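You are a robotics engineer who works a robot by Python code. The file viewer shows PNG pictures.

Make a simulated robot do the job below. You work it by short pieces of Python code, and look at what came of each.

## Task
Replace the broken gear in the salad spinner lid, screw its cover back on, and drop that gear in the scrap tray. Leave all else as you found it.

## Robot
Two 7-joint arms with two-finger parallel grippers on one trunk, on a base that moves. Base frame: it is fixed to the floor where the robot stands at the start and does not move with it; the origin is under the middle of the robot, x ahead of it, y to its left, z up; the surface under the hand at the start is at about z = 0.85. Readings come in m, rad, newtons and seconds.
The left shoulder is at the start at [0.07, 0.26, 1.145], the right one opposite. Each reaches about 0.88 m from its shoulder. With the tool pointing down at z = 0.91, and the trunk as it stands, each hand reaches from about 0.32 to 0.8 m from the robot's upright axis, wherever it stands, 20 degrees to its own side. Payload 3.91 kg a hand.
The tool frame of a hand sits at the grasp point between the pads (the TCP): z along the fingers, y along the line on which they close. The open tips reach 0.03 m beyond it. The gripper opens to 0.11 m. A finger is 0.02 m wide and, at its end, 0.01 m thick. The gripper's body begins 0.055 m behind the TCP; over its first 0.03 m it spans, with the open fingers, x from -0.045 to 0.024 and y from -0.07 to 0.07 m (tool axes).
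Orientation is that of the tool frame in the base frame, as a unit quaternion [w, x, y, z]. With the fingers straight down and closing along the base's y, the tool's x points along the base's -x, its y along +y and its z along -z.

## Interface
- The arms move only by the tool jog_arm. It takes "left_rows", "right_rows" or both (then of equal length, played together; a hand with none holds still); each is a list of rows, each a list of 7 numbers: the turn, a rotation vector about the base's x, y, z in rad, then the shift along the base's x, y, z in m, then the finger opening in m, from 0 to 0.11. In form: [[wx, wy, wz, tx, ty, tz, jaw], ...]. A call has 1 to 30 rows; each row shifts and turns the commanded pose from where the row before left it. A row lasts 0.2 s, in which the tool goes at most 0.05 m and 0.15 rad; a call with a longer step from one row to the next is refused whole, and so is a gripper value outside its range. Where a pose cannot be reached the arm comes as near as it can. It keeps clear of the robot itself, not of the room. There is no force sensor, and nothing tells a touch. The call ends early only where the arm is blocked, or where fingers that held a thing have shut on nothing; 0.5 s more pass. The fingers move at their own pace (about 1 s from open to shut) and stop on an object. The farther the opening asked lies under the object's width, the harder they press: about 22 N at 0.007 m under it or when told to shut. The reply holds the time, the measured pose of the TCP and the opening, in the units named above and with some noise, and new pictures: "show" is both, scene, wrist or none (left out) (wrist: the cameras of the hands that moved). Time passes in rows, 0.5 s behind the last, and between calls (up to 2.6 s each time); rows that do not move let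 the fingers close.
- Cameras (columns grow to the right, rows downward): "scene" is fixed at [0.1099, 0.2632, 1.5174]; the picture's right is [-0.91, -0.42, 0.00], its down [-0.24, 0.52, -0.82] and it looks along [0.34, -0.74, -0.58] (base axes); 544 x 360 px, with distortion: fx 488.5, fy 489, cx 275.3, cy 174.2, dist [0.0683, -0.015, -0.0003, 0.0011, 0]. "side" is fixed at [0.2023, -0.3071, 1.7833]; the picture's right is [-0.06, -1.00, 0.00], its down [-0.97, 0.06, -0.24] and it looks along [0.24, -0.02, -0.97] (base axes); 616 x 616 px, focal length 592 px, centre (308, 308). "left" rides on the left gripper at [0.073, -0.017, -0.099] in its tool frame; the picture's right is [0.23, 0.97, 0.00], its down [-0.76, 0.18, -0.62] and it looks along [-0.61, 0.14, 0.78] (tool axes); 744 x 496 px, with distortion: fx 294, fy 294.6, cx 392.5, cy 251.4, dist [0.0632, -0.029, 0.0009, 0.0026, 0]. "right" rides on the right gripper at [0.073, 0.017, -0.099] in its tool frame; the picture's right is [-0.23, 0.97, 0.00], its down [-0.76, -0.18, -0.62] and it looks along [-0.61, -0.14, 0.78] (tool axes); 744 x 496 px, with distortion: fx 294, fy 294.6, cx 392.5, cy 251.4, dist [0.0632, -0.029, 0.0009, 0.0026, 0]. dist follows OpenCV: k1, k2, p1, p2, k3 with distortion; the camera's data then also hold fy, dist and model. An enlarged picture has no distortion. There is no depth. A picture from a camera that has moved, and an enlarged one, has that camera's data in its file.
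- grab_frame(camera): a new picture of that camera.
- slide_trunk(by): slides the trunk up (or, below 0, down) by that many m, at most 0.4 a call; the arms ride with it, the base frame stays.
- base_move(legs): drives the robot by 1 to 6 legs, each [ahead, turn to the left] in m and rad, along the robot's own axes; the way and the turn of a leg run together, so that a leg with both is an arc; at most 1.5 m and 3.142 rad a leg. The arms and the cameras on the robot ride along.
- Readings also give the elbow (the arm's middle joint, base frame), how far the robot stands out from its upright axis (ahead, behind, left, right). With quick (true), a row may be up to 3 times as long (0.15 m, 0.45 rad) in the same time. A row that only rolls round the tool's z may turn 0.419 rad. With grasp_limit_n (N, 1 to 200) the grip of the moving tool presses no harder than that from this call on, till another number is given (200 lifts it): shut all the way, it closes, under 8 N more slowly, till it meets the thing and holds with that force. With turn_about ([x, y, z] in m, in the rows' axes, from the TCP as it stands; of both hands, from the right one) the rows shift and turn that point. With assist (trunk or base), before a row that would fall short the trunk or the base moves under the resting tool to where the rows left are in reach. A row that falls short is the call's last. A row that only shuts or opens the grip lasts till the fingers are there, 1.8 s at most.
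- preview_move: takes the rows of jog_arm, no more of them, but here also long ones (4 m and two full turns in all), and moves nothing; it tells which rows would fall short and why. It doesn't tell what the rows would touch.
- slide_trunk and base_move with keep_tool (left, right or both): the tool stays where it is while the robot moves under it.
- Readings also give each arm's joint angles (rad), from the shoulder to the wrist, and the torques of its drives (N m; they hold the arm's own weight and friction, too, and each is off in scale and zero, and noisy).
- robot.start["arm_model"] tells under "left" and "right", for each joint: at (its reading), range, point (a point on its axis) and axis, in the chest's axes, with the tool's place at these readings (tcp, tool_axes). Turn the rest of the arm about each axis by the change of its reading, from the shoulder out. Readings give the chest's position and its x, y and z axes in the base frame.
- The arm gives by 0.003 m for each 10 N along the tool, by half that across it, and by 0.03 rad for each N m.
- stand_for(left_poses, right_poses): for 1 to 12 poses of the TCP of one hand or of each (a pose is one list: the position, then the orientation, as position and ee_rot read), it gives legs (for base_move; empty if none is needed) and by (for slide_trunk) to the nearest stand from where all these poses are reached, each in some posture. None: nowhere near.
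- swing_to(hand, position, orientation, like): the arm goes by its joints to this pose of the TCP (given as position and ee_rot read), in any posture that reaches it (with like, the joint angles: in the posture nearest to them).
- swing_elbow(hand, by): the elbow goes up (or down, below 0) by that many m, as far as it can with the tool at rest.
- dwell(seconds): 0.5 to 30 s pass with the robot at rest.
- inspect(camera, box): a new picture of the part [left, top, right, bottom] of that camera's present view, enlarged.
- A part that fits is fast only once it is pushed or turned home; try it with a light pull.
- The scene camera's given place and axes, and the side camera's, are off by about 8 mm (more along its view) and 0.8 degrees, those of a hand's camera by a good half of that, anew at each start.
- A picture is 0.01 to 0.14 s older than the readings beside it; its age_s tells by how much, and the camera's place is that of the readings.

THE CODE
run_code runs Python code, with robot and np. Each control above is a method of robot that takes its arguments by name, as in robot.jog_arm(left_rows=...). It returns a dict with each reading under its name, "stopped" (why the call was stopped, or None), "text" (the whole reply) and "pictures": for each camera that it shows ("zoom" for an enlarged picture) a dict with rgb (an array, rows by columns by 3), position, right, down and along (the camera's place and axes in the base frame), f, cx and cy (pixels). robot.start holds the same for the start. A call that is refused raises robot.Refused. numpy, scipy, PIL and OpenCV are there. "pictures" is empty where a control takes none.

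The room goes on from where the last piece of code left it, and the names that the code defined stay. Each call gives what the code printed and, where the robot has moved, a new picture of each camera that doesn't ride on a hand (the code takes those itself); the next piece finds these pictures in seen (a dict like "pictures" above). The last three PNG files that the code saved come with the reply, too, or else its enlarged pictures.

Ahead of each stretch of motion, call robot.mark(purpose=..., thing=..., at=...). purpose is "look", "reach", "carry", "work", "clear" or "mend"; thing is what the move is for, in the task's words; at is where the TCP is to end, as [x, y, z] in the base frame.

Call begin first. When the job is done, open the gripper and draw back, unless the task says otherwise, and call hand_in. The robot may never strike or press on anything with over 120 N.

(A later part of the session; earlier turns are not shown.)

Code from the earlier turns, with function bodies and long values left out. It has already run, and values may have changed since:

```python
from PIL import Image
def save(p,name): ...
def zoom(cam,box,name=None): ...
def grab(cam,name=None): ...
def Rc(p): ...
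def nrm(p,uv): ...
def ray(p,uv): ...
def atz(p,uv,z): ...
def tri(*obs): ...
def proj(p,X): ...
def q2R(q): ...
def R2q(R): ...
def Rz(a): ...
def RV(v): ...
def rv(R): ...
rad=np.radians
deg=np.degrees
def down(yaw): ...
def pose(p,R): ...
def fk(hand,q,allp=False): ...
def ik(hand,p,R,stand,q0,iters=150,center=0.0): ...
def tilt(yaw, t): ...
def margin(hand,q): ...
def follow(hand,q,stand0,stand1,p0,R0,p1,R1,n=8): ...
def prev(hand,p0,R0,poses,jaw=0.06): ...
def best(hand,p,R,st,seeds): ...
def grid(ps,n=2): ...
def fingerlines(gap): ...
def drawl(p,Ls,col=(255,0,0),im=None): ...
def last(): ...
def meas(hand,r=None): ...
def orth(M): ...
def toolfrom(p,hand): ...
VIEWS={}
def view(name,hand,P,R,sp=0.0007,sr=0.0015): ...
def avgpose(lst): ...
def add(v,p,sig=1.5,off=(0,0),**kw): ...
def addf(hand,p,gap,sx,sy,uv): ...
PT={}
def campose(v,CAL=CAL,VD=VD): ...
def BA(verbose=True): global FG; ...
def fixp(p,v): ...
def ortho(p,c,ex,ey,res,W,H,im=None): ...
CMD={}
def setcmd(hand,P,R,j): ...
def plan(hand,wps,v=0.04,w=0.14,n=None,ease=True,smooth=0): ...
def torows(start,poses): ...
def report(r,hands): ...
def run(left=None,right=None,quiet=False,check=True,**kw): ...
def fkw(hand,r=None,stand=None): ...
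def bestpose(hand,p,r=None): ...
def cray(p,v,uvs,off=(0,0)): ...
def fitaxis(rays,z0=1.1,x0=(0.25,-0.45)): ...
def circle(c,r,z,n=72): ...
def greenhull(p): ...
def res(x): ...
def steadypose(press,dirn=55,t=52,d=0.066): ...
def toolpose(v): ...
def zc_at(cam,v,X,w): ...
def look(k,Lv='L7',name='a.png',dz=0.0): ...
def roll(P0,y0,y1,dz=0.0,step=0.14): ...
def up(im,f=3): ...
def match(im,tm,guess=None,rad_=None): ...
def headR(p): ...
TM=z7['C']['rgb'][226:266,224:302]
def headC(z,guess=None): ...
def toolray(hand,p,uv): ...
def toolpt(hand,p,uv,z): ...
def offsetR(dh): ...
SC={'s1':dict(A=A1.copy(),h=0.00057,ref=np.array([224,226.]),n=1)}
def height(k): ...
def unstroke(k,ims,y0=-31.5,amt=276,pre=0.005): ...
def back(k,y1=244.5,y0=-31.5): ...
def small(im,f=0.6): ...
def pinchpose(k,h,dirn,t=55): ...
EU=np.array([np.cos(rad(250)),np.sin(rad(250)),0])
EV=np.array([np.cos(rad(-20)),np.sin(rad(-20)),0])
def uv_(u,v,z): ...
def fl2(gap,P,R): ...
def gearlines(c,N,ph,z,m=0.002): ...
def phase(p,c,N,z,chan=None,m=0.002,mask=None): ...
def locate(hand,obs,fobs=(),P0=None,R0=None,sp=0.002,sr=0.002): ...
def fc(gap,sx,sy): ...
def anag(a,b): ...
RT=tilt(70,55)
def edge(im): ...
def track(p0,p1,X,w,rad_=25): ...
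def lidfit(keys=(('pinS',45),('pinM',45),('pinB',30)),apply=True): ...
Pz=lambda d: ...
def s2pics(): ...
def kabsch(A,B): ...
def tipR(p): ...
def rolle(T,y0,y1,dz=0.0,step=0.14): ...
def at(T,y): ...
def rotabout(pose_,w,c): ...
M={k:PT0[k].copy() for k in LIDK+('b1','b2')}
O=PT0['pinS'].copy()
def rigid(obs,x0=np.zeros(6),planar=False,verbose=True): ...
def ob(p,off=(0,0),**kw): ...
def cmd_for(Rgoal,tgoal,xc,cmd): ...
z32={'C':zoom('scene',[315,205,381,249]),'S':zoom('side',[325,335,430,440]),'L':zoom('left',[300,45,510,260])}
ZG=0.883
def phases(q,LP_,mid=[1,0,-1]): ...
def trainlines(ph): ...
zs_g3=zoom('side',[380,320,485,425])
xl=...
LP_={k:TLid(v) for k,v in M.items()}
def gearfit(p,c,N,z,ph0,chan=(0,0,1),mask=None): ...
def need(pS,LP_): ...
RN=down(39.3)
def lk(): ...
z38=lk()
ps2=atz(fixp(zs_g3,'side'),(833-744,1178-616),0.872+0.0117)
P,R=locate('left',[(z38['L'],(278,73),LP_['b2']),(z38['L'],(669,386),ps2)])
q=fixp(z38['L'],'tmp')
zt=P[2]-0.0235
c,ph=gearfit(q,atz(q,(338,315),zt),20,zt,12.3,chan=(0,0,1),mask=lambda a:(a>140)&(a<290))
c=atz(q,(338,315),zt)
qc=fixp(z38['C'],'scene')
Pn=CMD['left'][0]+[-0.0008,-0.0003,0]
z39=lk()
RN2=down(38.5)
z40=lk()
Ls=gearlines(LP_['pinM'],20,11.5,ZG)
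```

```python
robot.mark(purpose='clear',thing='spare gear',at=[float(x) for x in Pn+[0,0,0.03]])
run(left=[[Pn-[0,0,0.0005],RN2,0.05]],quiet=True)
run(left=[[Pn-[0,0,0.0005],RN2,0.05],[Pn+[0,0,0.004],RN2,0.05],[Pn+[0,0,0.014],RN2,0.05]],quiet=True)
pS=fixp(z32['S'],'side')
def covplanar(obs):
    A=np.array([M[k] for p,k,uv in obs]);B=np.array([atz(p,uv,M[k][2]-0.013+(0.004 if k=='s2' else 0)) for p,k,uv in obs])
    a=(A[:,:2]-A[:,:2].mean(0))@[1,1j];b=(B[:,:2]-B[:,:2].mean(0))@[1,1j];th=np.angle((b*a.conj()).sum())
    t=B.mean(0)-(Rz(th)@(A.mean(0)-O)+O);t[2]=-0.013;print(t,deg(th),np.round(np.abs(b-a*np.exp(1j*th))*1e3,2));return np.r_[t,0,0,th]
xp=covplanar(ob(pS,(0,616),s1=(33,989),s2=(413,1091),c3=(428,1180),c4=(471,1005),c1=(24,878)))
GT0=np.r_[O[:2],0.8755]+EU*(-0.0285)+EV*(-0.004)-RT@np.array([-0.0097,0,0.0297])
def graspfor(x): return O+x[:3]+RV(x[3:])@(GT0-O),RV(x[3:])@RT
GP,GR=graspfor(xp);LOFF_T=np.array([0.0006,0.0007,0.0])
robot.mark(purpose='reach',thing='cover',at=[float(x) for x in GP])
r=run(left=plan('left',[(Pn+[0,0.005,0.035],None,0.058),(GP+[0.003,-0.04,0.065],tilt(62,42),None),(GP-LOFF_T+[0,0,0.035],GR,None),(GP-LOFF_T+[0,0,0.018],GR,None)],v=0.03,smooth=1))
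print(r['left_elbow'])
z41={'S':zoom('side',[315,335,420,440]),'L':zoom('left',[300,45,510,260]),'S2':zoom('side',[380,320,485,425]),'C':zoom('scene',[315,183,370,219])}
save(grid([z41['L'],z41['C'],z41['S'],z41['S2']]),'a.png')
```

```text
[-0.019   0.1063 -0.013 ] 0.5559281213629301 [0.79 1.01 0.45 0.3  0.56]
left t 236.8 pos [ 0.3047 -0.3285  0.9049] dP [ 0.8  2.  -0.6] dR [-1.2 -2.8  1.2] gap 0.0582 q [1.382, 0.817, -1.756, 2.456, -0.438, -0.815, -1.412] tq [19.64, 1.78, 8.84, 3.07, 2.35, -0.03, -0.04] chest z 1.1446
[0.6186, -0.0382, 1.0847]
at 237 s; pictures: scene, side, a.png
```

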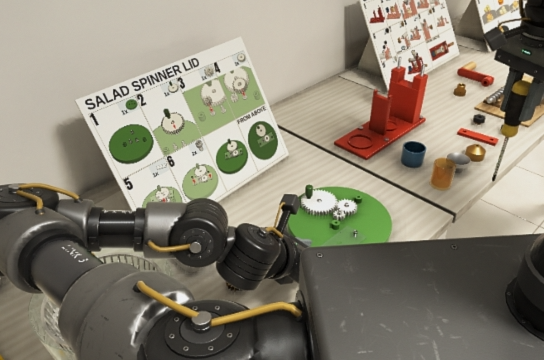

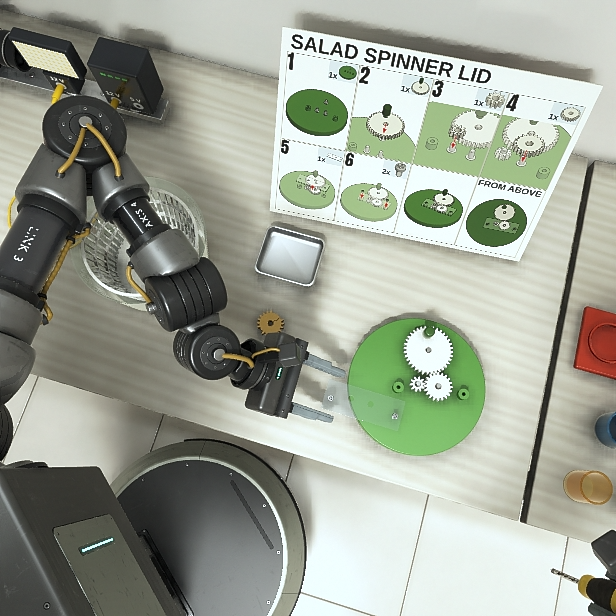

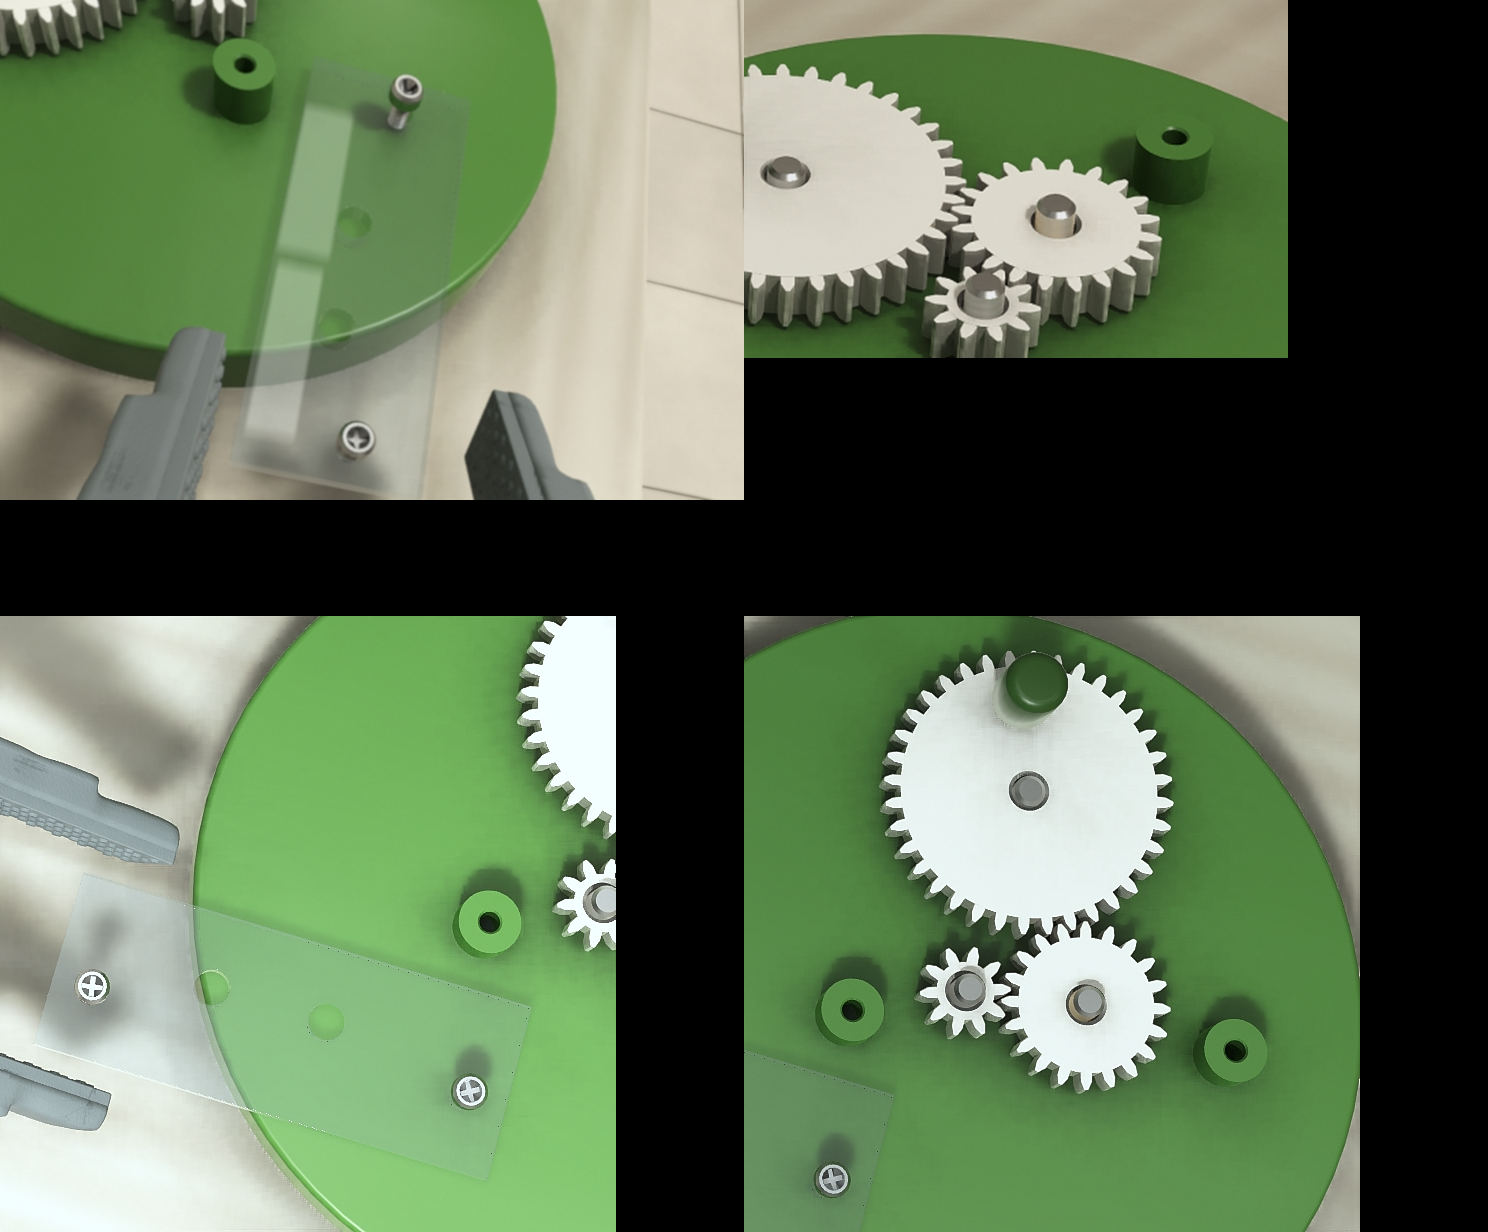

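```python
import inspect as _I
print(O,GT0,RT,GP,LOFF_T, GR)
print(graspfor(xp))
print(SC.keys(), {k:(SC[k].keys()) for k in SC}, PT)
print({k:{a:(b if not hasattr(b,'shape') or b.size<8 else b.shape) for a,b in SC[k].items()} for k in SC})
print(TM.keys() if hasattr(TM,'keys') else np.shape(TM))
import dis,io,contextlib
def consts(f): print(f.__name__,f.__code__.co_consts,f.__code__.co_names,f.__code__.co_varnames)
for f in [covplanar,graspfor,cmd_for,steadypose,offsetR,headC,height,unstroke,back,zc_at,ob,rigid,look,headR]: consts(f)
cc=O+xp[:3]; 
zS=zc_at('side','side',[0.278,-0.392,0.876],0.14) if False else None
save(z41['S'],'a.png')
```

```text
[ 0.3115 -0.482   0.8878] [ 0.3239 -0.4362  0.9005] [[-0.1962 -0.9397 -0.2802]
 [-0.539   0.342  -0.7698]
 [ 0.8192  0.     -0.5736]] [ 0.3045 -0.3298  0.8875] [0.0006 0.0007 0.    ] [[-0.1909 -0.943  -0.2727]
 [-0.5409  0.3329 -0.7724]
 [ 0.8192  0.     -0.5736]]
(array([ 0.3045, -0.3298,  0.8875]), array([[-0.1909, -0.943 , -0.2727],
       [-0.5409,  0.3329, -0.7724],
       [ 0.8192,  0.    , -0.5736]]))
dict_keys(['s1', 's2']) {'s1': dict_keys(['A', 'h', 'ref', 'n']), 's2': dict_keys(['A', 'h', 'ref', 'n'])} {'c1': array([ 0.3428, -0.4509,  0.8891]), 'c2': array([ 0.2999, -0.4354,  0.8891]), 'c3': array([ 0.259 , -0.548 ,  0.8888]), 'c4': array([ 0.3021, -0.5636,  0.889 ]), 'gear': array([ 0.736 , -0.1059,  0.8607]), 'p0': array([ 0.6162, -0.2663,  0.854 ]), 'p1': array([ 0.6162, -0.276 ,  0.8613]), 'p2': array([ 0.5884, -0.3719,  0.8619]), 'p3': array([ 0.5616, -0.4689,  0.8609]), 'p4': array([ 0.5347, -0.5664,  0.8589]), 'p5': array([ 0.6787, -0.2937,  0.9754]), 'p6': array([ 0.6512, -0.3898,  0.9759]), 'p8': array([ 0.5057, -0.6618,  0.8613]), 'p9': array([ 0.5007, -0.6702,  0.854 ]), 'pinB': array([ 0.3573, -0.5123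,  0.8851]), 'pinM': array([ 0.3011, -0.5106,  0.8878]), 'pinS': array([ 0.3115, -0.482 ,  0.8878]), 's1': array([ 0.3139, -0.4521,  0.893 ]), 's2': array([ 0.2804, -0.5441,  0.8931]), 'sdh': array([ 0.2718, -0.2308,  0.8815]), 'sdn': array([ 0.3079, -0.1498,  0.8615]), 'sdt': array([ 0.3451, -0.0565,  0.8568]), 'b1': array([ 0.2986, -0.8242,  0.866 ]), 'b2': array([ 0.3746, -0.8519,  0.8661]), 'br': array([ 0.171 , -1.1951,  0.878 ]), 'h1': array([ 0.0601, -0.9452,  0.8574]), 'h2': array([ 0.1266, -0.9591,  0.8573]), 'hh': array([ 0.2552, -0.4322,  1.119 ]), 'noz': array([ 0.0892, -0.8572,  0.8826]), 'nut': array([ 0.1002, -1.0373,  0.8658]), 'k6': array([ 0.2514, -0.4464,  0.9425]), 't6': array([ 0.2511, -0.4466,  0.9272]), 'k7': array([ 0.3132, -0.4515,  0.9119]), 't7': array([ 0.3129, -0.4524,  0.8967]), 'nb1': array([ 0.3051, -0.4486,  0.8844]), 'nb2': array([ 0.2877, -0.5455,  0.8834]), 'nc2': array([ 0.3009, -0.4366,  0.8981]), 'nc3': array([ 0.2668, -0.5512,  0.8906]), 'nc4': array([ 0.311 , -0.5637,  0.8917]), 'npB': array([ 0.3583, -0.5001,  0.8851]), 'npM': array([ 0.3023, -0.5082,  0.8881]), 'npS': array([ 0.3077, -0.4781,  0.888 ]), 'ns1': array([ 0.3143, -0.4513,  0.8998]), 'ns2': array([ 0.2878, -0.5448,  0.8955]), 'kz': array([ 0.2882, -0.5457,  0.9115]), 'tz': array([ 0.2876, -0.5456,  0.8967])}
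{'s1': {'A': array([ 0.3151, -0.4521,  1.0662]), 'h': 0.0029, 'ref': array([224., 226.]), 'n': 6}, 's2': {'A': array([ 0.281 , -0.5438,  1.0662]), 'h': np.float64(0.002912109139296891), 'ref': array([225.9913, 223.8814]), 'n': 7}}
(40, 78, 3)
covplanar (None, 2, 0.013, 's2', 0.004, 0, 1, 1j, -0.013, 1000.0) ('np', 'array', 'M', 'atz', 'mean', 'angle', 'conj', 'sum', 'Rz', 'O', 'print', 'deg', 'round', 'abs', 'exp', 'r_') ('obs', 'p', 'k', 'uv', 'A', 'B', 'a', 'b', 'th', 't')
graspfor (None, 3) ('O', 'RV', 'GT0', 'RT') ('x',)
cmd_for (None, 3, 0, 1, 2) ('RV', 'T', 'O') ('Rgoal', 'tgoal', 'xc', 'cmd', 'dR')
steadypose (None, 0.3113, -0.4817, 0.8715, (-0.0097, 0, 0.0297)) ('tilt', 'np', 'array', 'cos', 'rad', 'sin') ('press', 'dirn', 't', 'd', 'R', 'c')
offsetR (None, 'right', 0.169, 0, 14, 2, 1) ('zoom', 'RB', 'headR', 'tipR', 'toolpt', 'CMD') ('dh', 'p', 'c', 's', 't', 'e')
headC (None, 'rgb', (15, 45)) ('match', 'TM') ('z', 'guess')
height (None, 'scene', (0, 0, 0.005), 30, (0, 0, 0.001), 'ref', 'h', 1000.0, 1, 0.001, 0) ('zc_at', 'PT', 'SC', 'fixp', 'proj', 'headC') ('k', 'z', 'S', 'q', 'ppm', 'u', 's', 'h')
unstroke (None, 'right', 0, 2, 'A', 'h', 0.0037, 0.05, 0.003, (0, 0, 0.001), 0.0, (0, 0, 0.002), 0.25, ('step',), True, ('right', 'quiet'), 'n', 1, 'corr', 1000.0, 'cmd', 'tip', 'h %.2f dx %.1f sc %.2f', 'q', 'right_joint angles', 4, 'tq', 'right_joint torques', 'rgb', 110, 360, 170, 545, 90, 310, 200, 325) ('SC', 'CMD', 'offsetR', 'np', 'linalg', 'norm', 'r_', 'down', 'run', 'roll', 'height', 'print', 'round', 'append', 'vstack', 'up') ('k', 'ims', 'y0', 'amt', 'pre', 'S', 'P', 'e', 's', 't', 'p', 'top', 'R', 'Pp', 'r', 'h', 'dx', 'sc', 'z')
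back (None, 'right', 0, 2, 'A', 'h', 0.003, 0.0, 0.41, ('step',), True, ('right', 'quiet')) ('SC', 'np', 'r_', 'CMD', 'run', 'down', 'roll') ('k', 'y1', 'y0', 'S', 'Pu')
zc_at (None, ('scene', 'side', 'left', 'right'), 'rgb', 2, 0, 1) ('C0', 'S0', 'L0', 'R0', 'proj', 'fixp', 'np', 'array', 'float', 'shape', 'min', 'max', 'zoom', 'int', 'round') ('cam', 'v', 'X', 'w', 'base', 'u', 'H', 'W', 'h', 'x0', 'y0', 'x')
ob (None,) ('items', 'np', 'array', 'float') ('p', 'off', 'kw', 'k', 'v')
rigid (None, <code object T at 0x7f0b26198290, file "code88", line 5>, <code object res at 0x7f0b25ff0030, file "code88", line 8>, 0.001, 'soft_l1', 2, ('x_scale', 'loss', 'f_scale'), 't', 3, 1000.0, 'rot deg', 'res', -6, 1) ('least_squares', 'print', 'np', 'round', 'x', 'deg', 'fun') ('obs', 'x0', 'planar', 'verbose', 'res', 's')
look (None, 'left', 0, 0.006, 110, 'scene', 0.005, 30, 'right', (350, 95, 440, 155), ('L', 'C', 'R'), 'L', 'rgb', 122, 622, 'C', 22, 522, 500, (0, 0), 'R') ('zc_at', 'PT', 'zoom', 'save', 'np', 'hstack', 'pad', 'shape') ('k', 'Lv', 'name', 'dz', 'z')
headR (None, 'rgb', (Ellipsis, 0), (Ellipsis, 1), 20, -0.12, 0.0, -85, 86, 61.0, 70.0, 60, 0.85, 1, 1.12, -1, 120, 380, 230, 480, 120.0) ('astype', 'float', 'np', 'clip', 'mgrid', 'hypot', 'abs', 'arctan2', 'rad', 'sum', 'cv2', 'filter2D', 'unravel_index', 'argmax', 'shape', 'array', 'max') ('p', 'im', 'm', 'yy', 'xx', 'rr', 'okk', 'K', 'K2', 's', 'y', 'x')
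at 237 s; pictures: a.png
```

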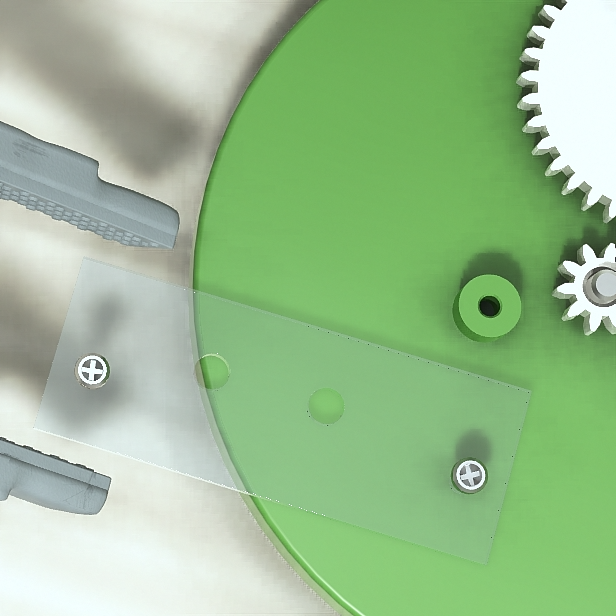

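```python
xp2=covplanar(ob(fixp(z41['S'],'side'),(0,0),s1=(92,370),s2=(470,475),c1=(83,257),c3=(485,566),c4=(531,392),c2=(35,428)))
print(xp2)
print(graspfor(xp2))
print(meas('left'))
pL=grab('left','b.png')
pS=grab('side','c.png')
save(z41['L'],'a.png')
print(VIEWS.keys())
```

```text
[-0.0184  0.1061 -0.013 ] -0.23162737831055527 [0.94 1.03 0.27 0.44 0.45 0.43]
[-0.0184  0.1061 -0.013   0.      0.     -0.004 ]
(array([ 0.3057, -0.3301,  0.8875]), array([[-0.1984, -0.9383, -0.2833],
       [-0.5382,  0.3458, -0.7686],
       [ 0.8192,  0.    , -0.5736]]))
(array([ 0.3047, -0.3285,  0.9049]), array([[-0.1926, -0.9434, -0.2701],
       [-0.5401,  0.3317, -0.7735],
       [ 0.8193, -0.003 , -0.5734]]))
dict_keys(['L0', 'R0', 'L1', 'R1', 'L2', 'R4', 'L4', 'R5', 'L6', 'R6', 'L7', 'R7', 'tmp', 'Rx', 'Lx', 'Ry', 'Rz'])
at 237 s; pictures: b.png, c.png, a.png
```

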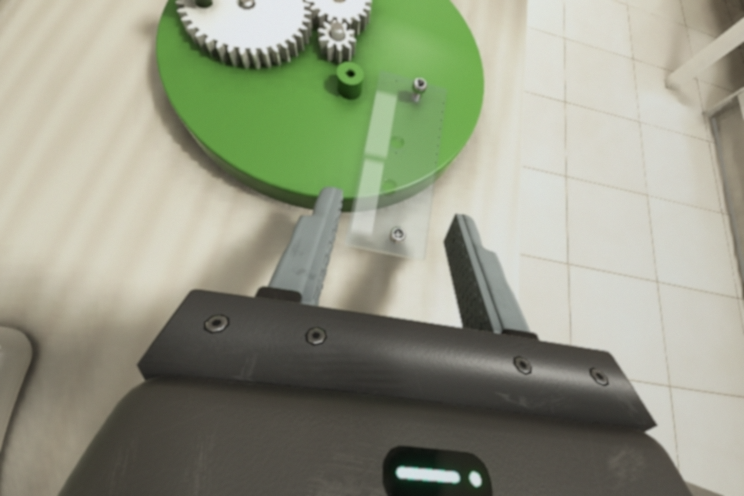

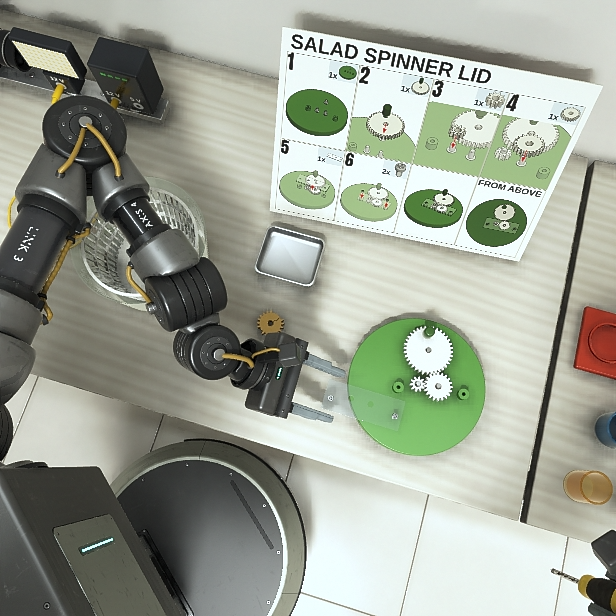

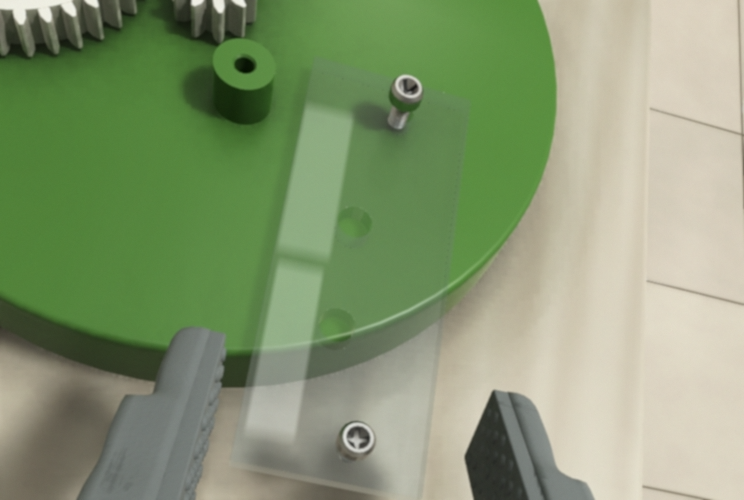

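```python
xg=np.array([-0.0186,0.1062,-0.013,0,0,0.0])
GP2,GR2=graspfor(xg)
robot.mark(purpose='reach',thing='cover',at=list(map(float,GP2)))
ps=plan('left',[(GP2-LOFF_T,GR2,0.058)],v=0.008)
r=run(left=ps)
r=run(left=[[GP2-LOFF_T,GR2,0.0]])
print(r['text'][:600])
z42={'L':zoom('left',(250,50,550,290)),'S':zoom('side',(310,330,450,470))}
save(grid([z42['L'],z42['S']],2),'a.png') if False else None
save(z42['L'],'a.png'); save(z42['S'],'b.png')
```

```text
left t 237.9 pos [ 0.3043 -0.3296  0.888 ] dP [-0.4  1.1  0.5] dR [-1.4  0.2 -1.8] gap 0.0582 q [1.295, 0.827, -1.731, 2.423, -0.375, -0.801, -1.529] tq [18.89, 2.37, 8.55, 2.69, 2.39, 0.19, -0.12] chest z 1.1446
left t 239.1 pos [ 0.3042 -0.3294  0.888 ] dP [-0.5  1.3  0.5] dR [-3.6 -1.3 -2.5] gap 0.0452 q [1.307, 0.827, -1.761, 2.419, -0.342, -0.801, -1.548] tq [19.67, 2.57, 7.72, 4.11, 2.14, 0.12, -0.06] chest z 1.1438
time: 239.1
left_position: [0.3042, -0.3294, 0.888]
left_ee_rot: [-0.379, -0.507, 0.727, -0.266]
left_finger_gap: 0.0452
left_joint angles: [1.307, 0.827, -1.761, 2.419, -0.342, -0.801, -1.548]
left_joint torques: [19.67, 2.57, 7.72, 4.11, 2.14, 0.12, -0.06]
left_elbow: [0.616, -0.0354, 1.0672]
right_position: [0.0507, -0.6089, 1.1294]
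right_ee_rot: [0.0, 0.899, 0.438, -0.001]
right_finger_gap: 0.0292
right_joint angles: [2.436, 0.356, -2.351, 1.541, -1.21, 0.806, -2.515]
right_joint torques: [16.77, -0.5, 2.97, -3.73, 0.15, 0.0, -0.31]
right_elbow: [-0.163, -0.4652, 1.4079]
left joints allow
at 239 s; pictures: scene, side, a.png, b.png
```

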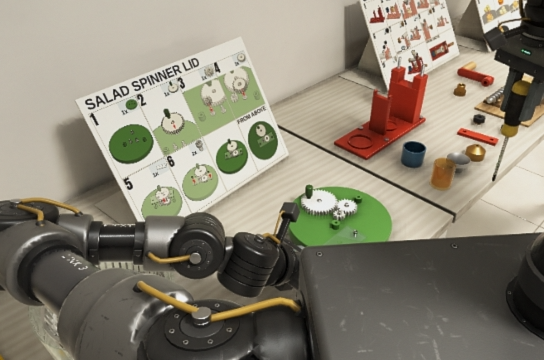

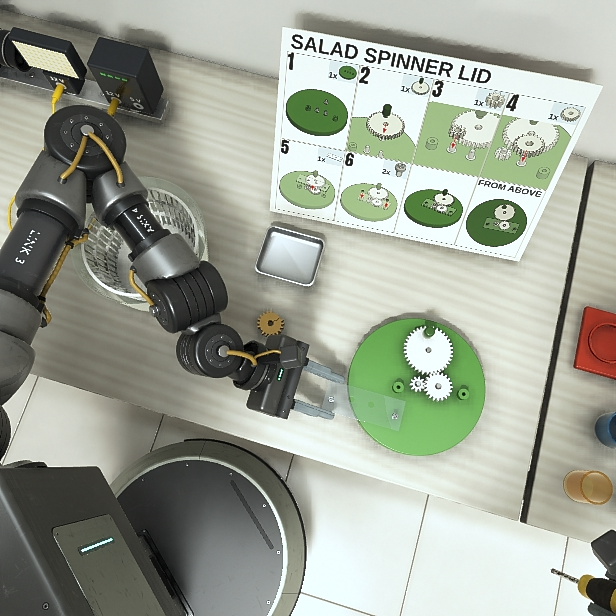

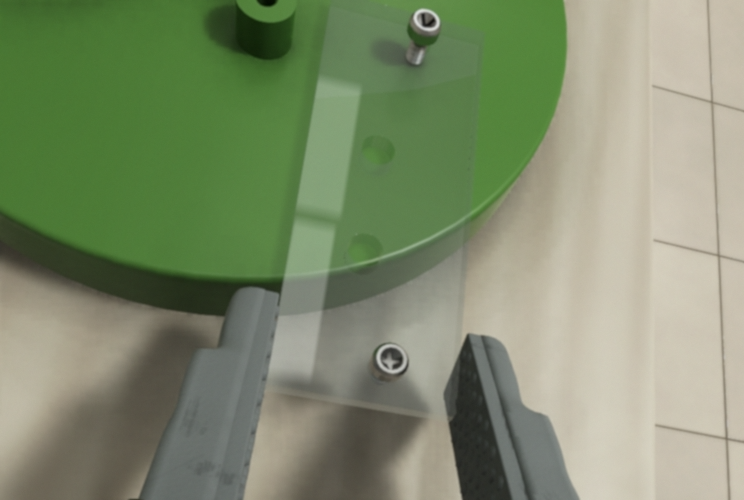

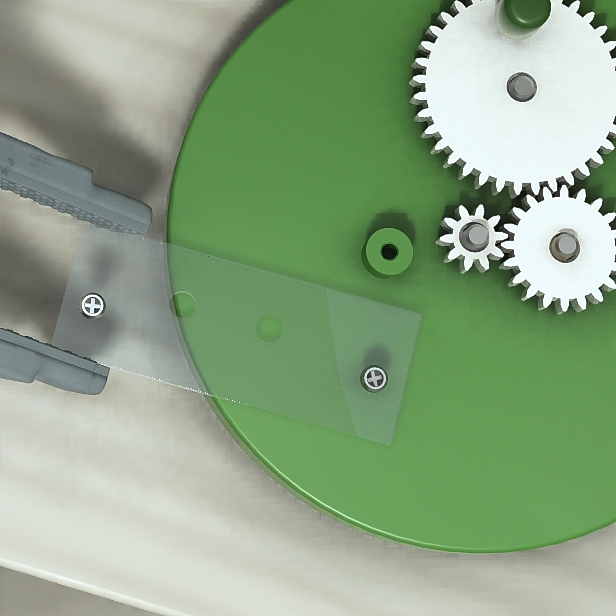

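```python
GPl,GRl=graspfor(xl)
robot.mark(purpose='carry',thing='cover',at=list(map(float,GPl)))
P0=CMD['left'][0].copy()
ps=plan('left',[(P0+[0,0,0.012],GR2,0.0),(P0+[0.0,-0.004,0.032],GR2,0.0)],v=0.008)
r=run(left=ps)
z43={'L':zoom('left',(250,50,550,290)),'S':zoom('side',(310,330,450,470))}
save(z43['L'],'a.png'); save(z43['S'],'b.png')
```

```text
left t 240.7 pos [ 0.3049 -0.3335  0.92  ] dP [0.2 1.2 0.5] dR [-2.3 -1.5  0.5] gap 0.0452 q [1.452, 0.803, -1.777, 2.456, -0.466, -0.785, -1.347] tq [21.6, 1.28, 9.11, 2.9, 2.16, -0.11, 0.04] chest z 1.1438
at 241 s; pictures: scene, side, a.png, b.png
```

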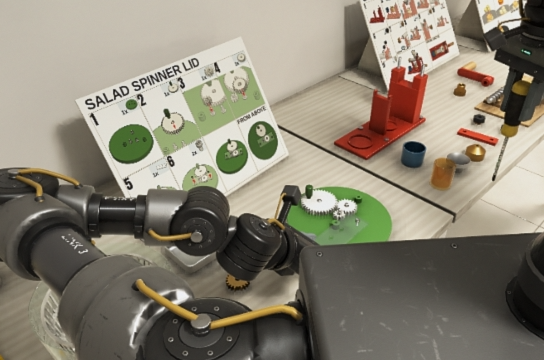

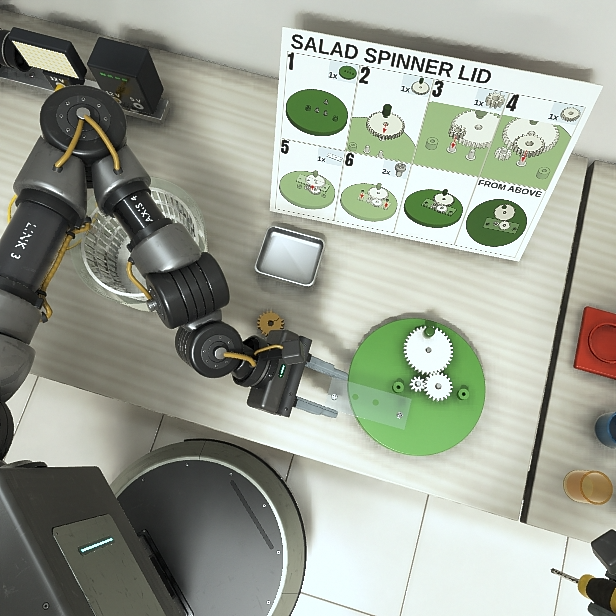

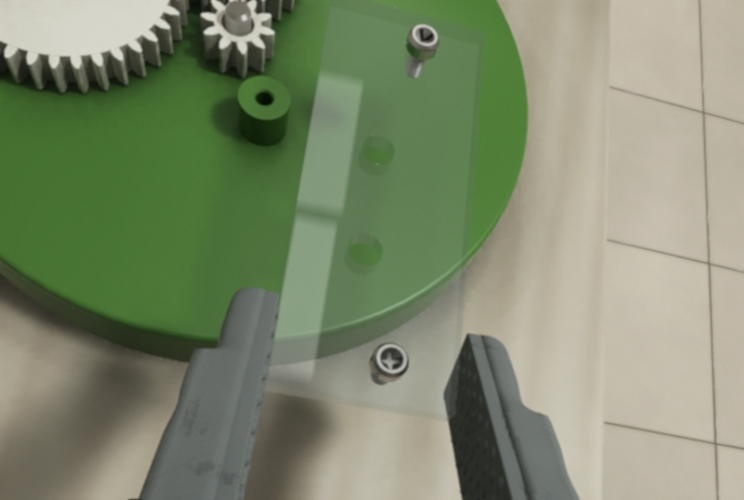

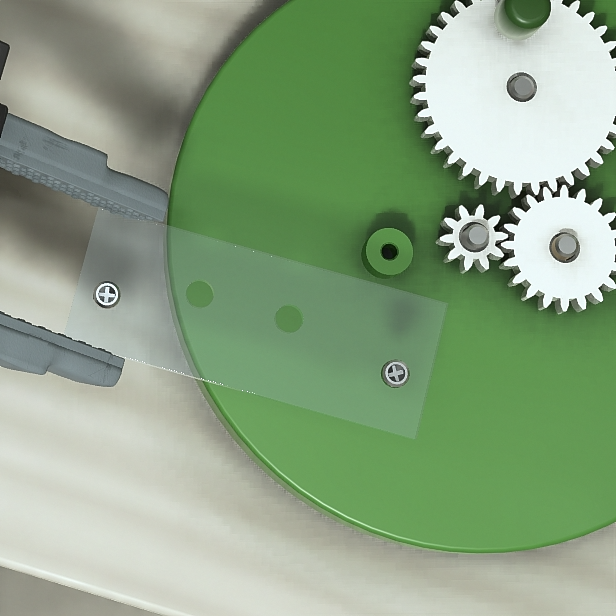

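```python
T1=GPl-LOFF_T
ps=plan('left',[(T1+[0,0.004,0.019],GRl,0.0),(T1+[0,0,0.009],GRl,0.0)],v=0.014,w=0.05)
print(len(ps))
r=run(left=ps)
z44={'L':zoom('left',(300,40,520,250)),'S':zoom('side',(380,340,480,440)),'C':zoom('scene',(305,180,385,233))}
save(z44['L'],'a.png'); save(z44['S'],'b.png'); save(z44['C'],'c.png')
```

```text
9
left t 243.0 pos [ 0.3116 -0.4286  0.9088] dP [ 0.3  2.5 -0.7] dR [-0.3  1.1  2.6] gap 0.0452 q [1.499, 0.579, -1.789, 2.185, -0.534, -0.838, -1.136] tq [24.78, 0.69, 9.93, 2.22, 2.13, -0.31, 0.02] chest z 1.1433
at 243 s; pictures: scene, side, a.png, b.png, c.png
```

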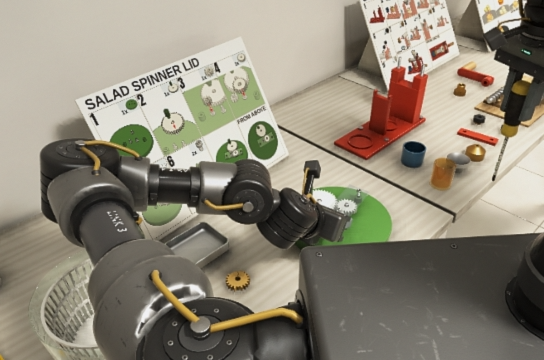

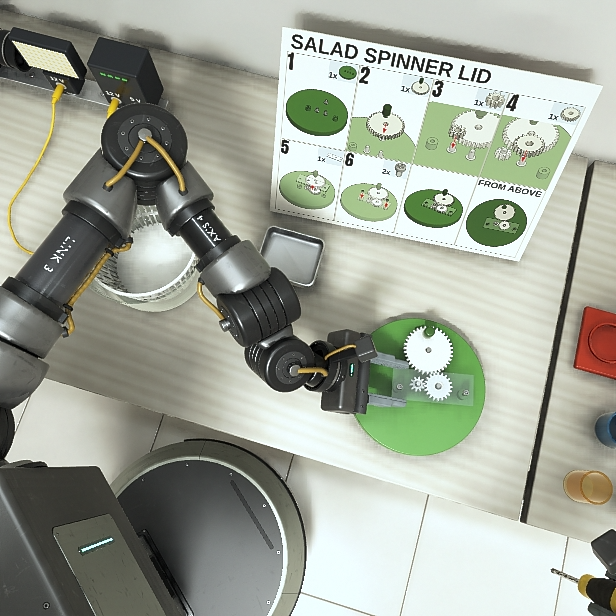

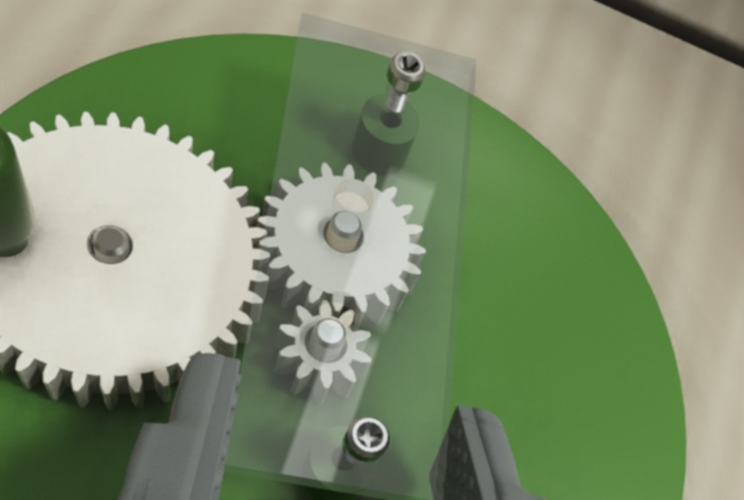

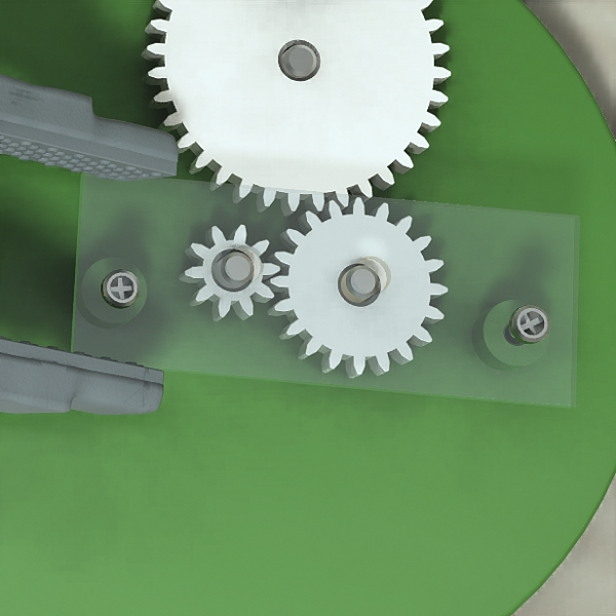

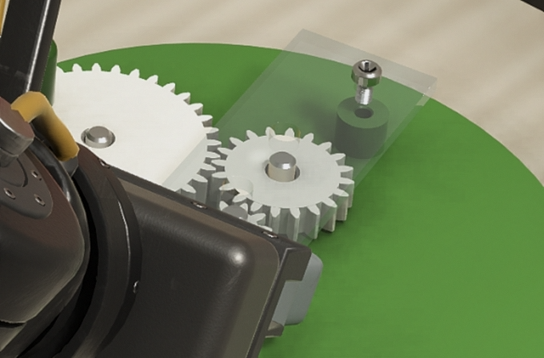

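```python
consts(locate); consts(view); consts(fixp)
obsL=[(z44['L'],(110,239),LP_['pinB']),(z44['L'],(330,330),LP_['pinS']),(z44['L'],(346,222),LP_['pinM']),(z44['L'],(391,121),LP_['b2'])]
out=locate('left',obsL)
print(out)
a=zoom('left',(385,45,455,92)); b=zoom('left',(370,195,440,242)); 
save(a,'a.png'); save(b,'b.png')
z44['La']=a; z44['Lb']=b
Image.fromarray(np.hstack([up(z44['S']['rgb'][230:350,60:180],5),up(z44['S']['rgb'][270:390,460:580],5)])).save('c.png')
```

```text
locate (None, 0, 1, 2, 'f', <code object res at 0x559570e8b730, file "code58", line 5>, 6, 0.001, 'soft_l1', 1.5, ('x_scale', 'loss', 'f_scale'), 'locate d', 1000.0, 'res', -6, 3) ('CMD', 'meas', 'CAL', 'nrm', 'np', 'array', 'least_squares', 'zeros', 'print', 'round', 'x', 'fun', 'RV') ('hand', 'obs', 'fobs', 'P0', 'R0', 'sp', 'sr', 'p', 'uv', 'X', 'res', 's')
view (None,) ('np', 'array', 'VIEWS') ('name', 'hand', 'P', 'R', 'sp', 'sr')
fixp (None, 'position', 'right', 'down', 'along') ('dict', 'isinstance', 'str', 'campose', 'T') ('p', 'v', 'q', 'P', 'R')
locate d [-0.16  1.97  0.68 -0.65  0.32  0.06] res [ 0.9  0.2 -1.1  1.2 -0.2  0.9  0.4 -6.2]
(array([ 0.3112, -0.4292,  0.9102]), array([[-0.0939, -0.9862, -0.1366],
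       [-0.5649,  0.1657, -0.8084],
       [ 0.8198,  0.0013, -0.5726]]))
at 243 s; pictures: a.png, b.png, c.png
```

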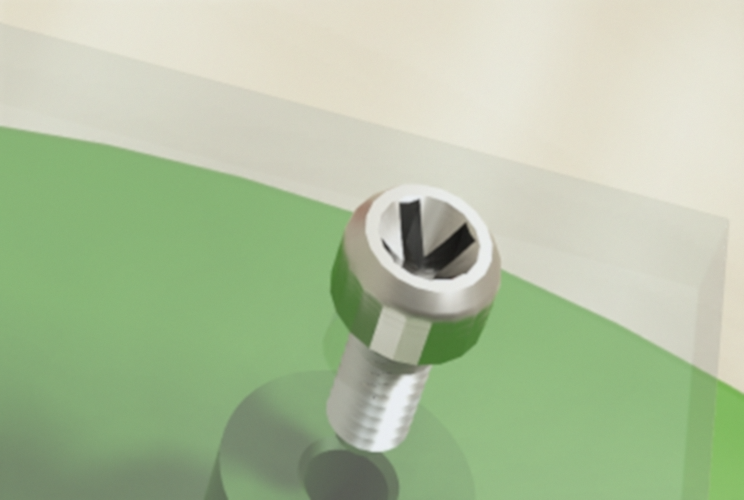

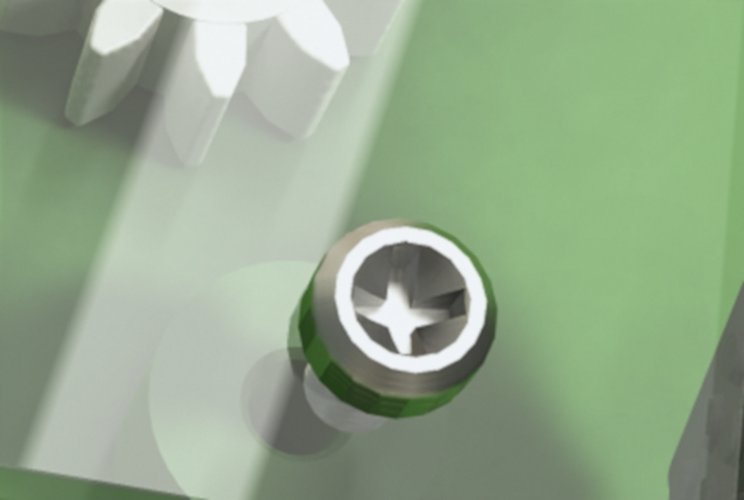

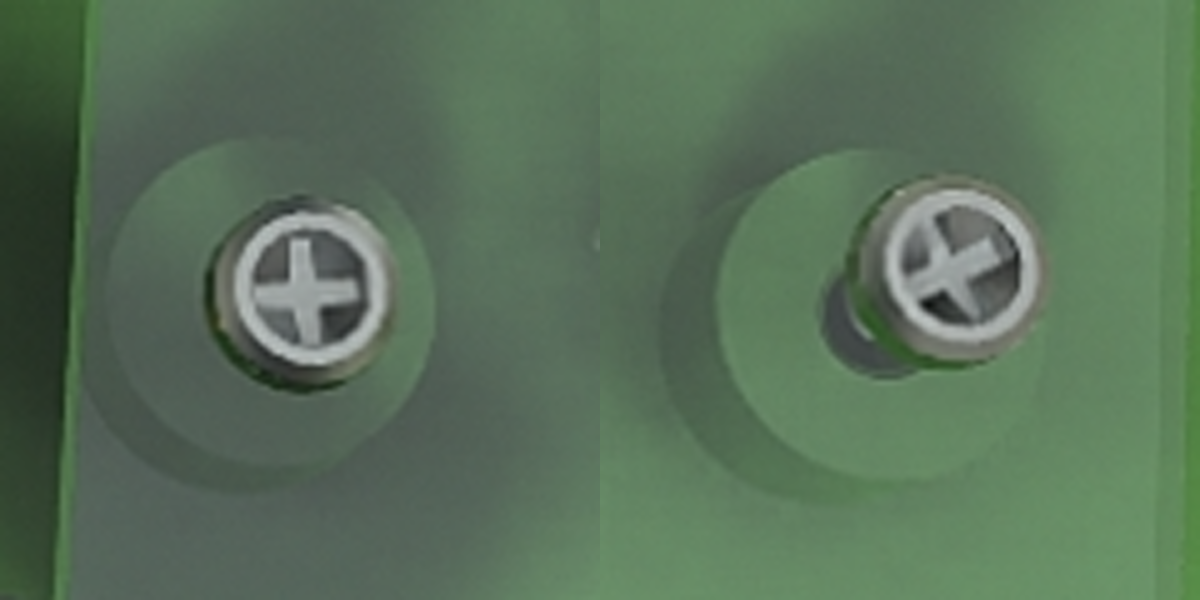

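```python
view('Lq','left',*out)
S_=fixp(z44['S'],'side'); La=fixp(z44['La'],'Lq'); Lb=fixp(z44['Lb'],'Lq'); Lw=fixp(z44['L'],'Lq'); C_=fixp(z44['C'],'scene')
def sp(x,y,ox,oy): return ((x+.5)/5-.5+ox,(y+.5)/5-.5+oy)
def t_(*o):
    r=tri(*o); return r
B1=t_((S_,sp(272,302,60,230)),(Lb,(300,404))); print('b1',B1)
S1=t_((S_,sp(311,289,60,230)),(Lb,(411,299))); print('s1',S1)
B2=t_((S_,sp(282,315,460,270)),(La,(349,477)),(C_,(362,110))); print('b2',B2)
S2=t_((S_,sp(362,263,460,270)),(La,(429,238)),(C_,(366,66))); print('s2',S2)
print(t_((S_,sp(282,315,460,270)),(La,(349,477))),t_((S_,sp(362,263,460,270)),(La,(429,238))))
obsC=ob(S_,(0,0),s1=sp(311,289,60,230),s2=sp(362,263,460,270),c1=(80,173),c4=(579,215),c3=(576,406))+ob(Lb,(0,0),s1=(411,299))+ob(La,(0,0),s2=(429,238),c3=(729,218))+ob(Lw,(0,0),c4=(302,13))+ob(C_,(0,0),s2=(366,66),c4=(304,28),c3=(437,77))
xc=rigid(obsC,x0=xl+np.r_[0,0,0.009,0,0,0])
obsB=ob(S_,(0,0),b1=sp(272,302,60,230),b2=sp(282,315,460,270),pinS=(238,266),pinM=(363,281),pinB=(298,59))+ob(Lb,(0,0),b1=(300,404))+ob(La,(0,0),b2=(349,477))+ob(Lw,(0,0),pinB=(110,239),pinS=(330,330),pinM=(346,222))+ob(C_,(0,0),b2=(362,110),pinM=(283,158),pinB=(98,132))
xb=rigid(obsB,x0=xl)
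print(xc,xb)
```

```text
b1 (array([ 0.3046, -0.4476,  0.8845]), array([0.0002, 0.0002]))
s1 (array([ 0.3031, -0.4467,  0.9026]), array([0.0002, 0.0002]))
b2 (array([ 0.2884, -0.544 ,  0.885 ]), array([0.0002, 0.0002, 0.0002]))
s2 (array([ 0.2889, -0.5434,  0.9025]), array([0.0001, 0.0002, 0.0001]))
(array([ 0.2883, -0.5441,  0.8846]), array([0., 0.])) (array([ 0.2888, -0.5435,  0.9025]), array([0.0001, 0.0001]))
t [-5.01  5.13  8.52] rot deg [-0.75  0.15 11.86] res [ 0.2  2.9  1.7  0.2 -1.2  5.2 -2.3  0.3 -1.1  0.9 -0.6 -0.2 -2.  -8.7  1.3  2.2  0.4  0.5  1.1 -0.8 -2.9  0.4  0.2  0.7]
t [-3.76  4.93 -0.02] rot deg [-0.25 -1.36 10.45] res [-1.7 -0.  -1.2 -0.5 -3.3  2.5 -3.3  0.7 -0.1  0.8 -0.3 -2.7 -0.1 -0.8  0.5 -0.2 -0.3  3.6  0.1  3.3  0.2  0.8 -1.1  2.1  0.3 -0.7]
(array([-0.005 ,  0.0051,  0.0085, -0.0131,  0.0026,  0.207 ]), <function rigid.<locals>.T.<locals>.<lambda> at 0x7f0b261b1260>) (array([-0.0038,  0.0049, -0.    , -0.0044, -0.0237,  0.1825]), <function rigid.<locals>.T.<locals>.<lambda> at 0x7f0b261b07c0>)
at 243 s; pictures: none, as the robot has not moved
```

```python
P,Rr,_=CMD['left']
Pn=P+np.array([0.0018,-0.0008,-0.004]); Rn=Rz(rad(-1.25))@Rr
r=run(left=plan('left',[(Pn,Rn,0.0)],n=3))
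def shots():
    return {'L':zoom('left',(300,40,520,250)),'S':zoom('side',(380,340,480,440)),'C':zoom('scene',(335,180,375,206)),'La':zoom('left',(385,45,455,92)),'Lb':zoom('left',(370,195,440,242))}
def showshots(z):
    save(z['L'],'a.png')
    Image.fromarray(np.hstack([z['La']['rgb'],z['Lb']['rgb']])).save('b.png')
    Image.fromarray(up(z['S']['rgb'][160:420,50:600],2)).save('c.png')
z45=shots(); showshots(z45)
```

```text
left t 243.9 pos [ 0.3119 -0.4307  0.907 ] dP [-1.2  1.2  1.5] dR [ 0.1 -1.2  4.7] gap 0.0452 q [1.484, 0.592, -1.785, 2.173, -0.506, -0.81, -1.187] tq [23.96, -0.25, 10.12, 1.92, 2.35, -0.32, 0.01] chest z 1.1433
at 244 s; pictures: scene, side, a.png, b.png, c.png
```

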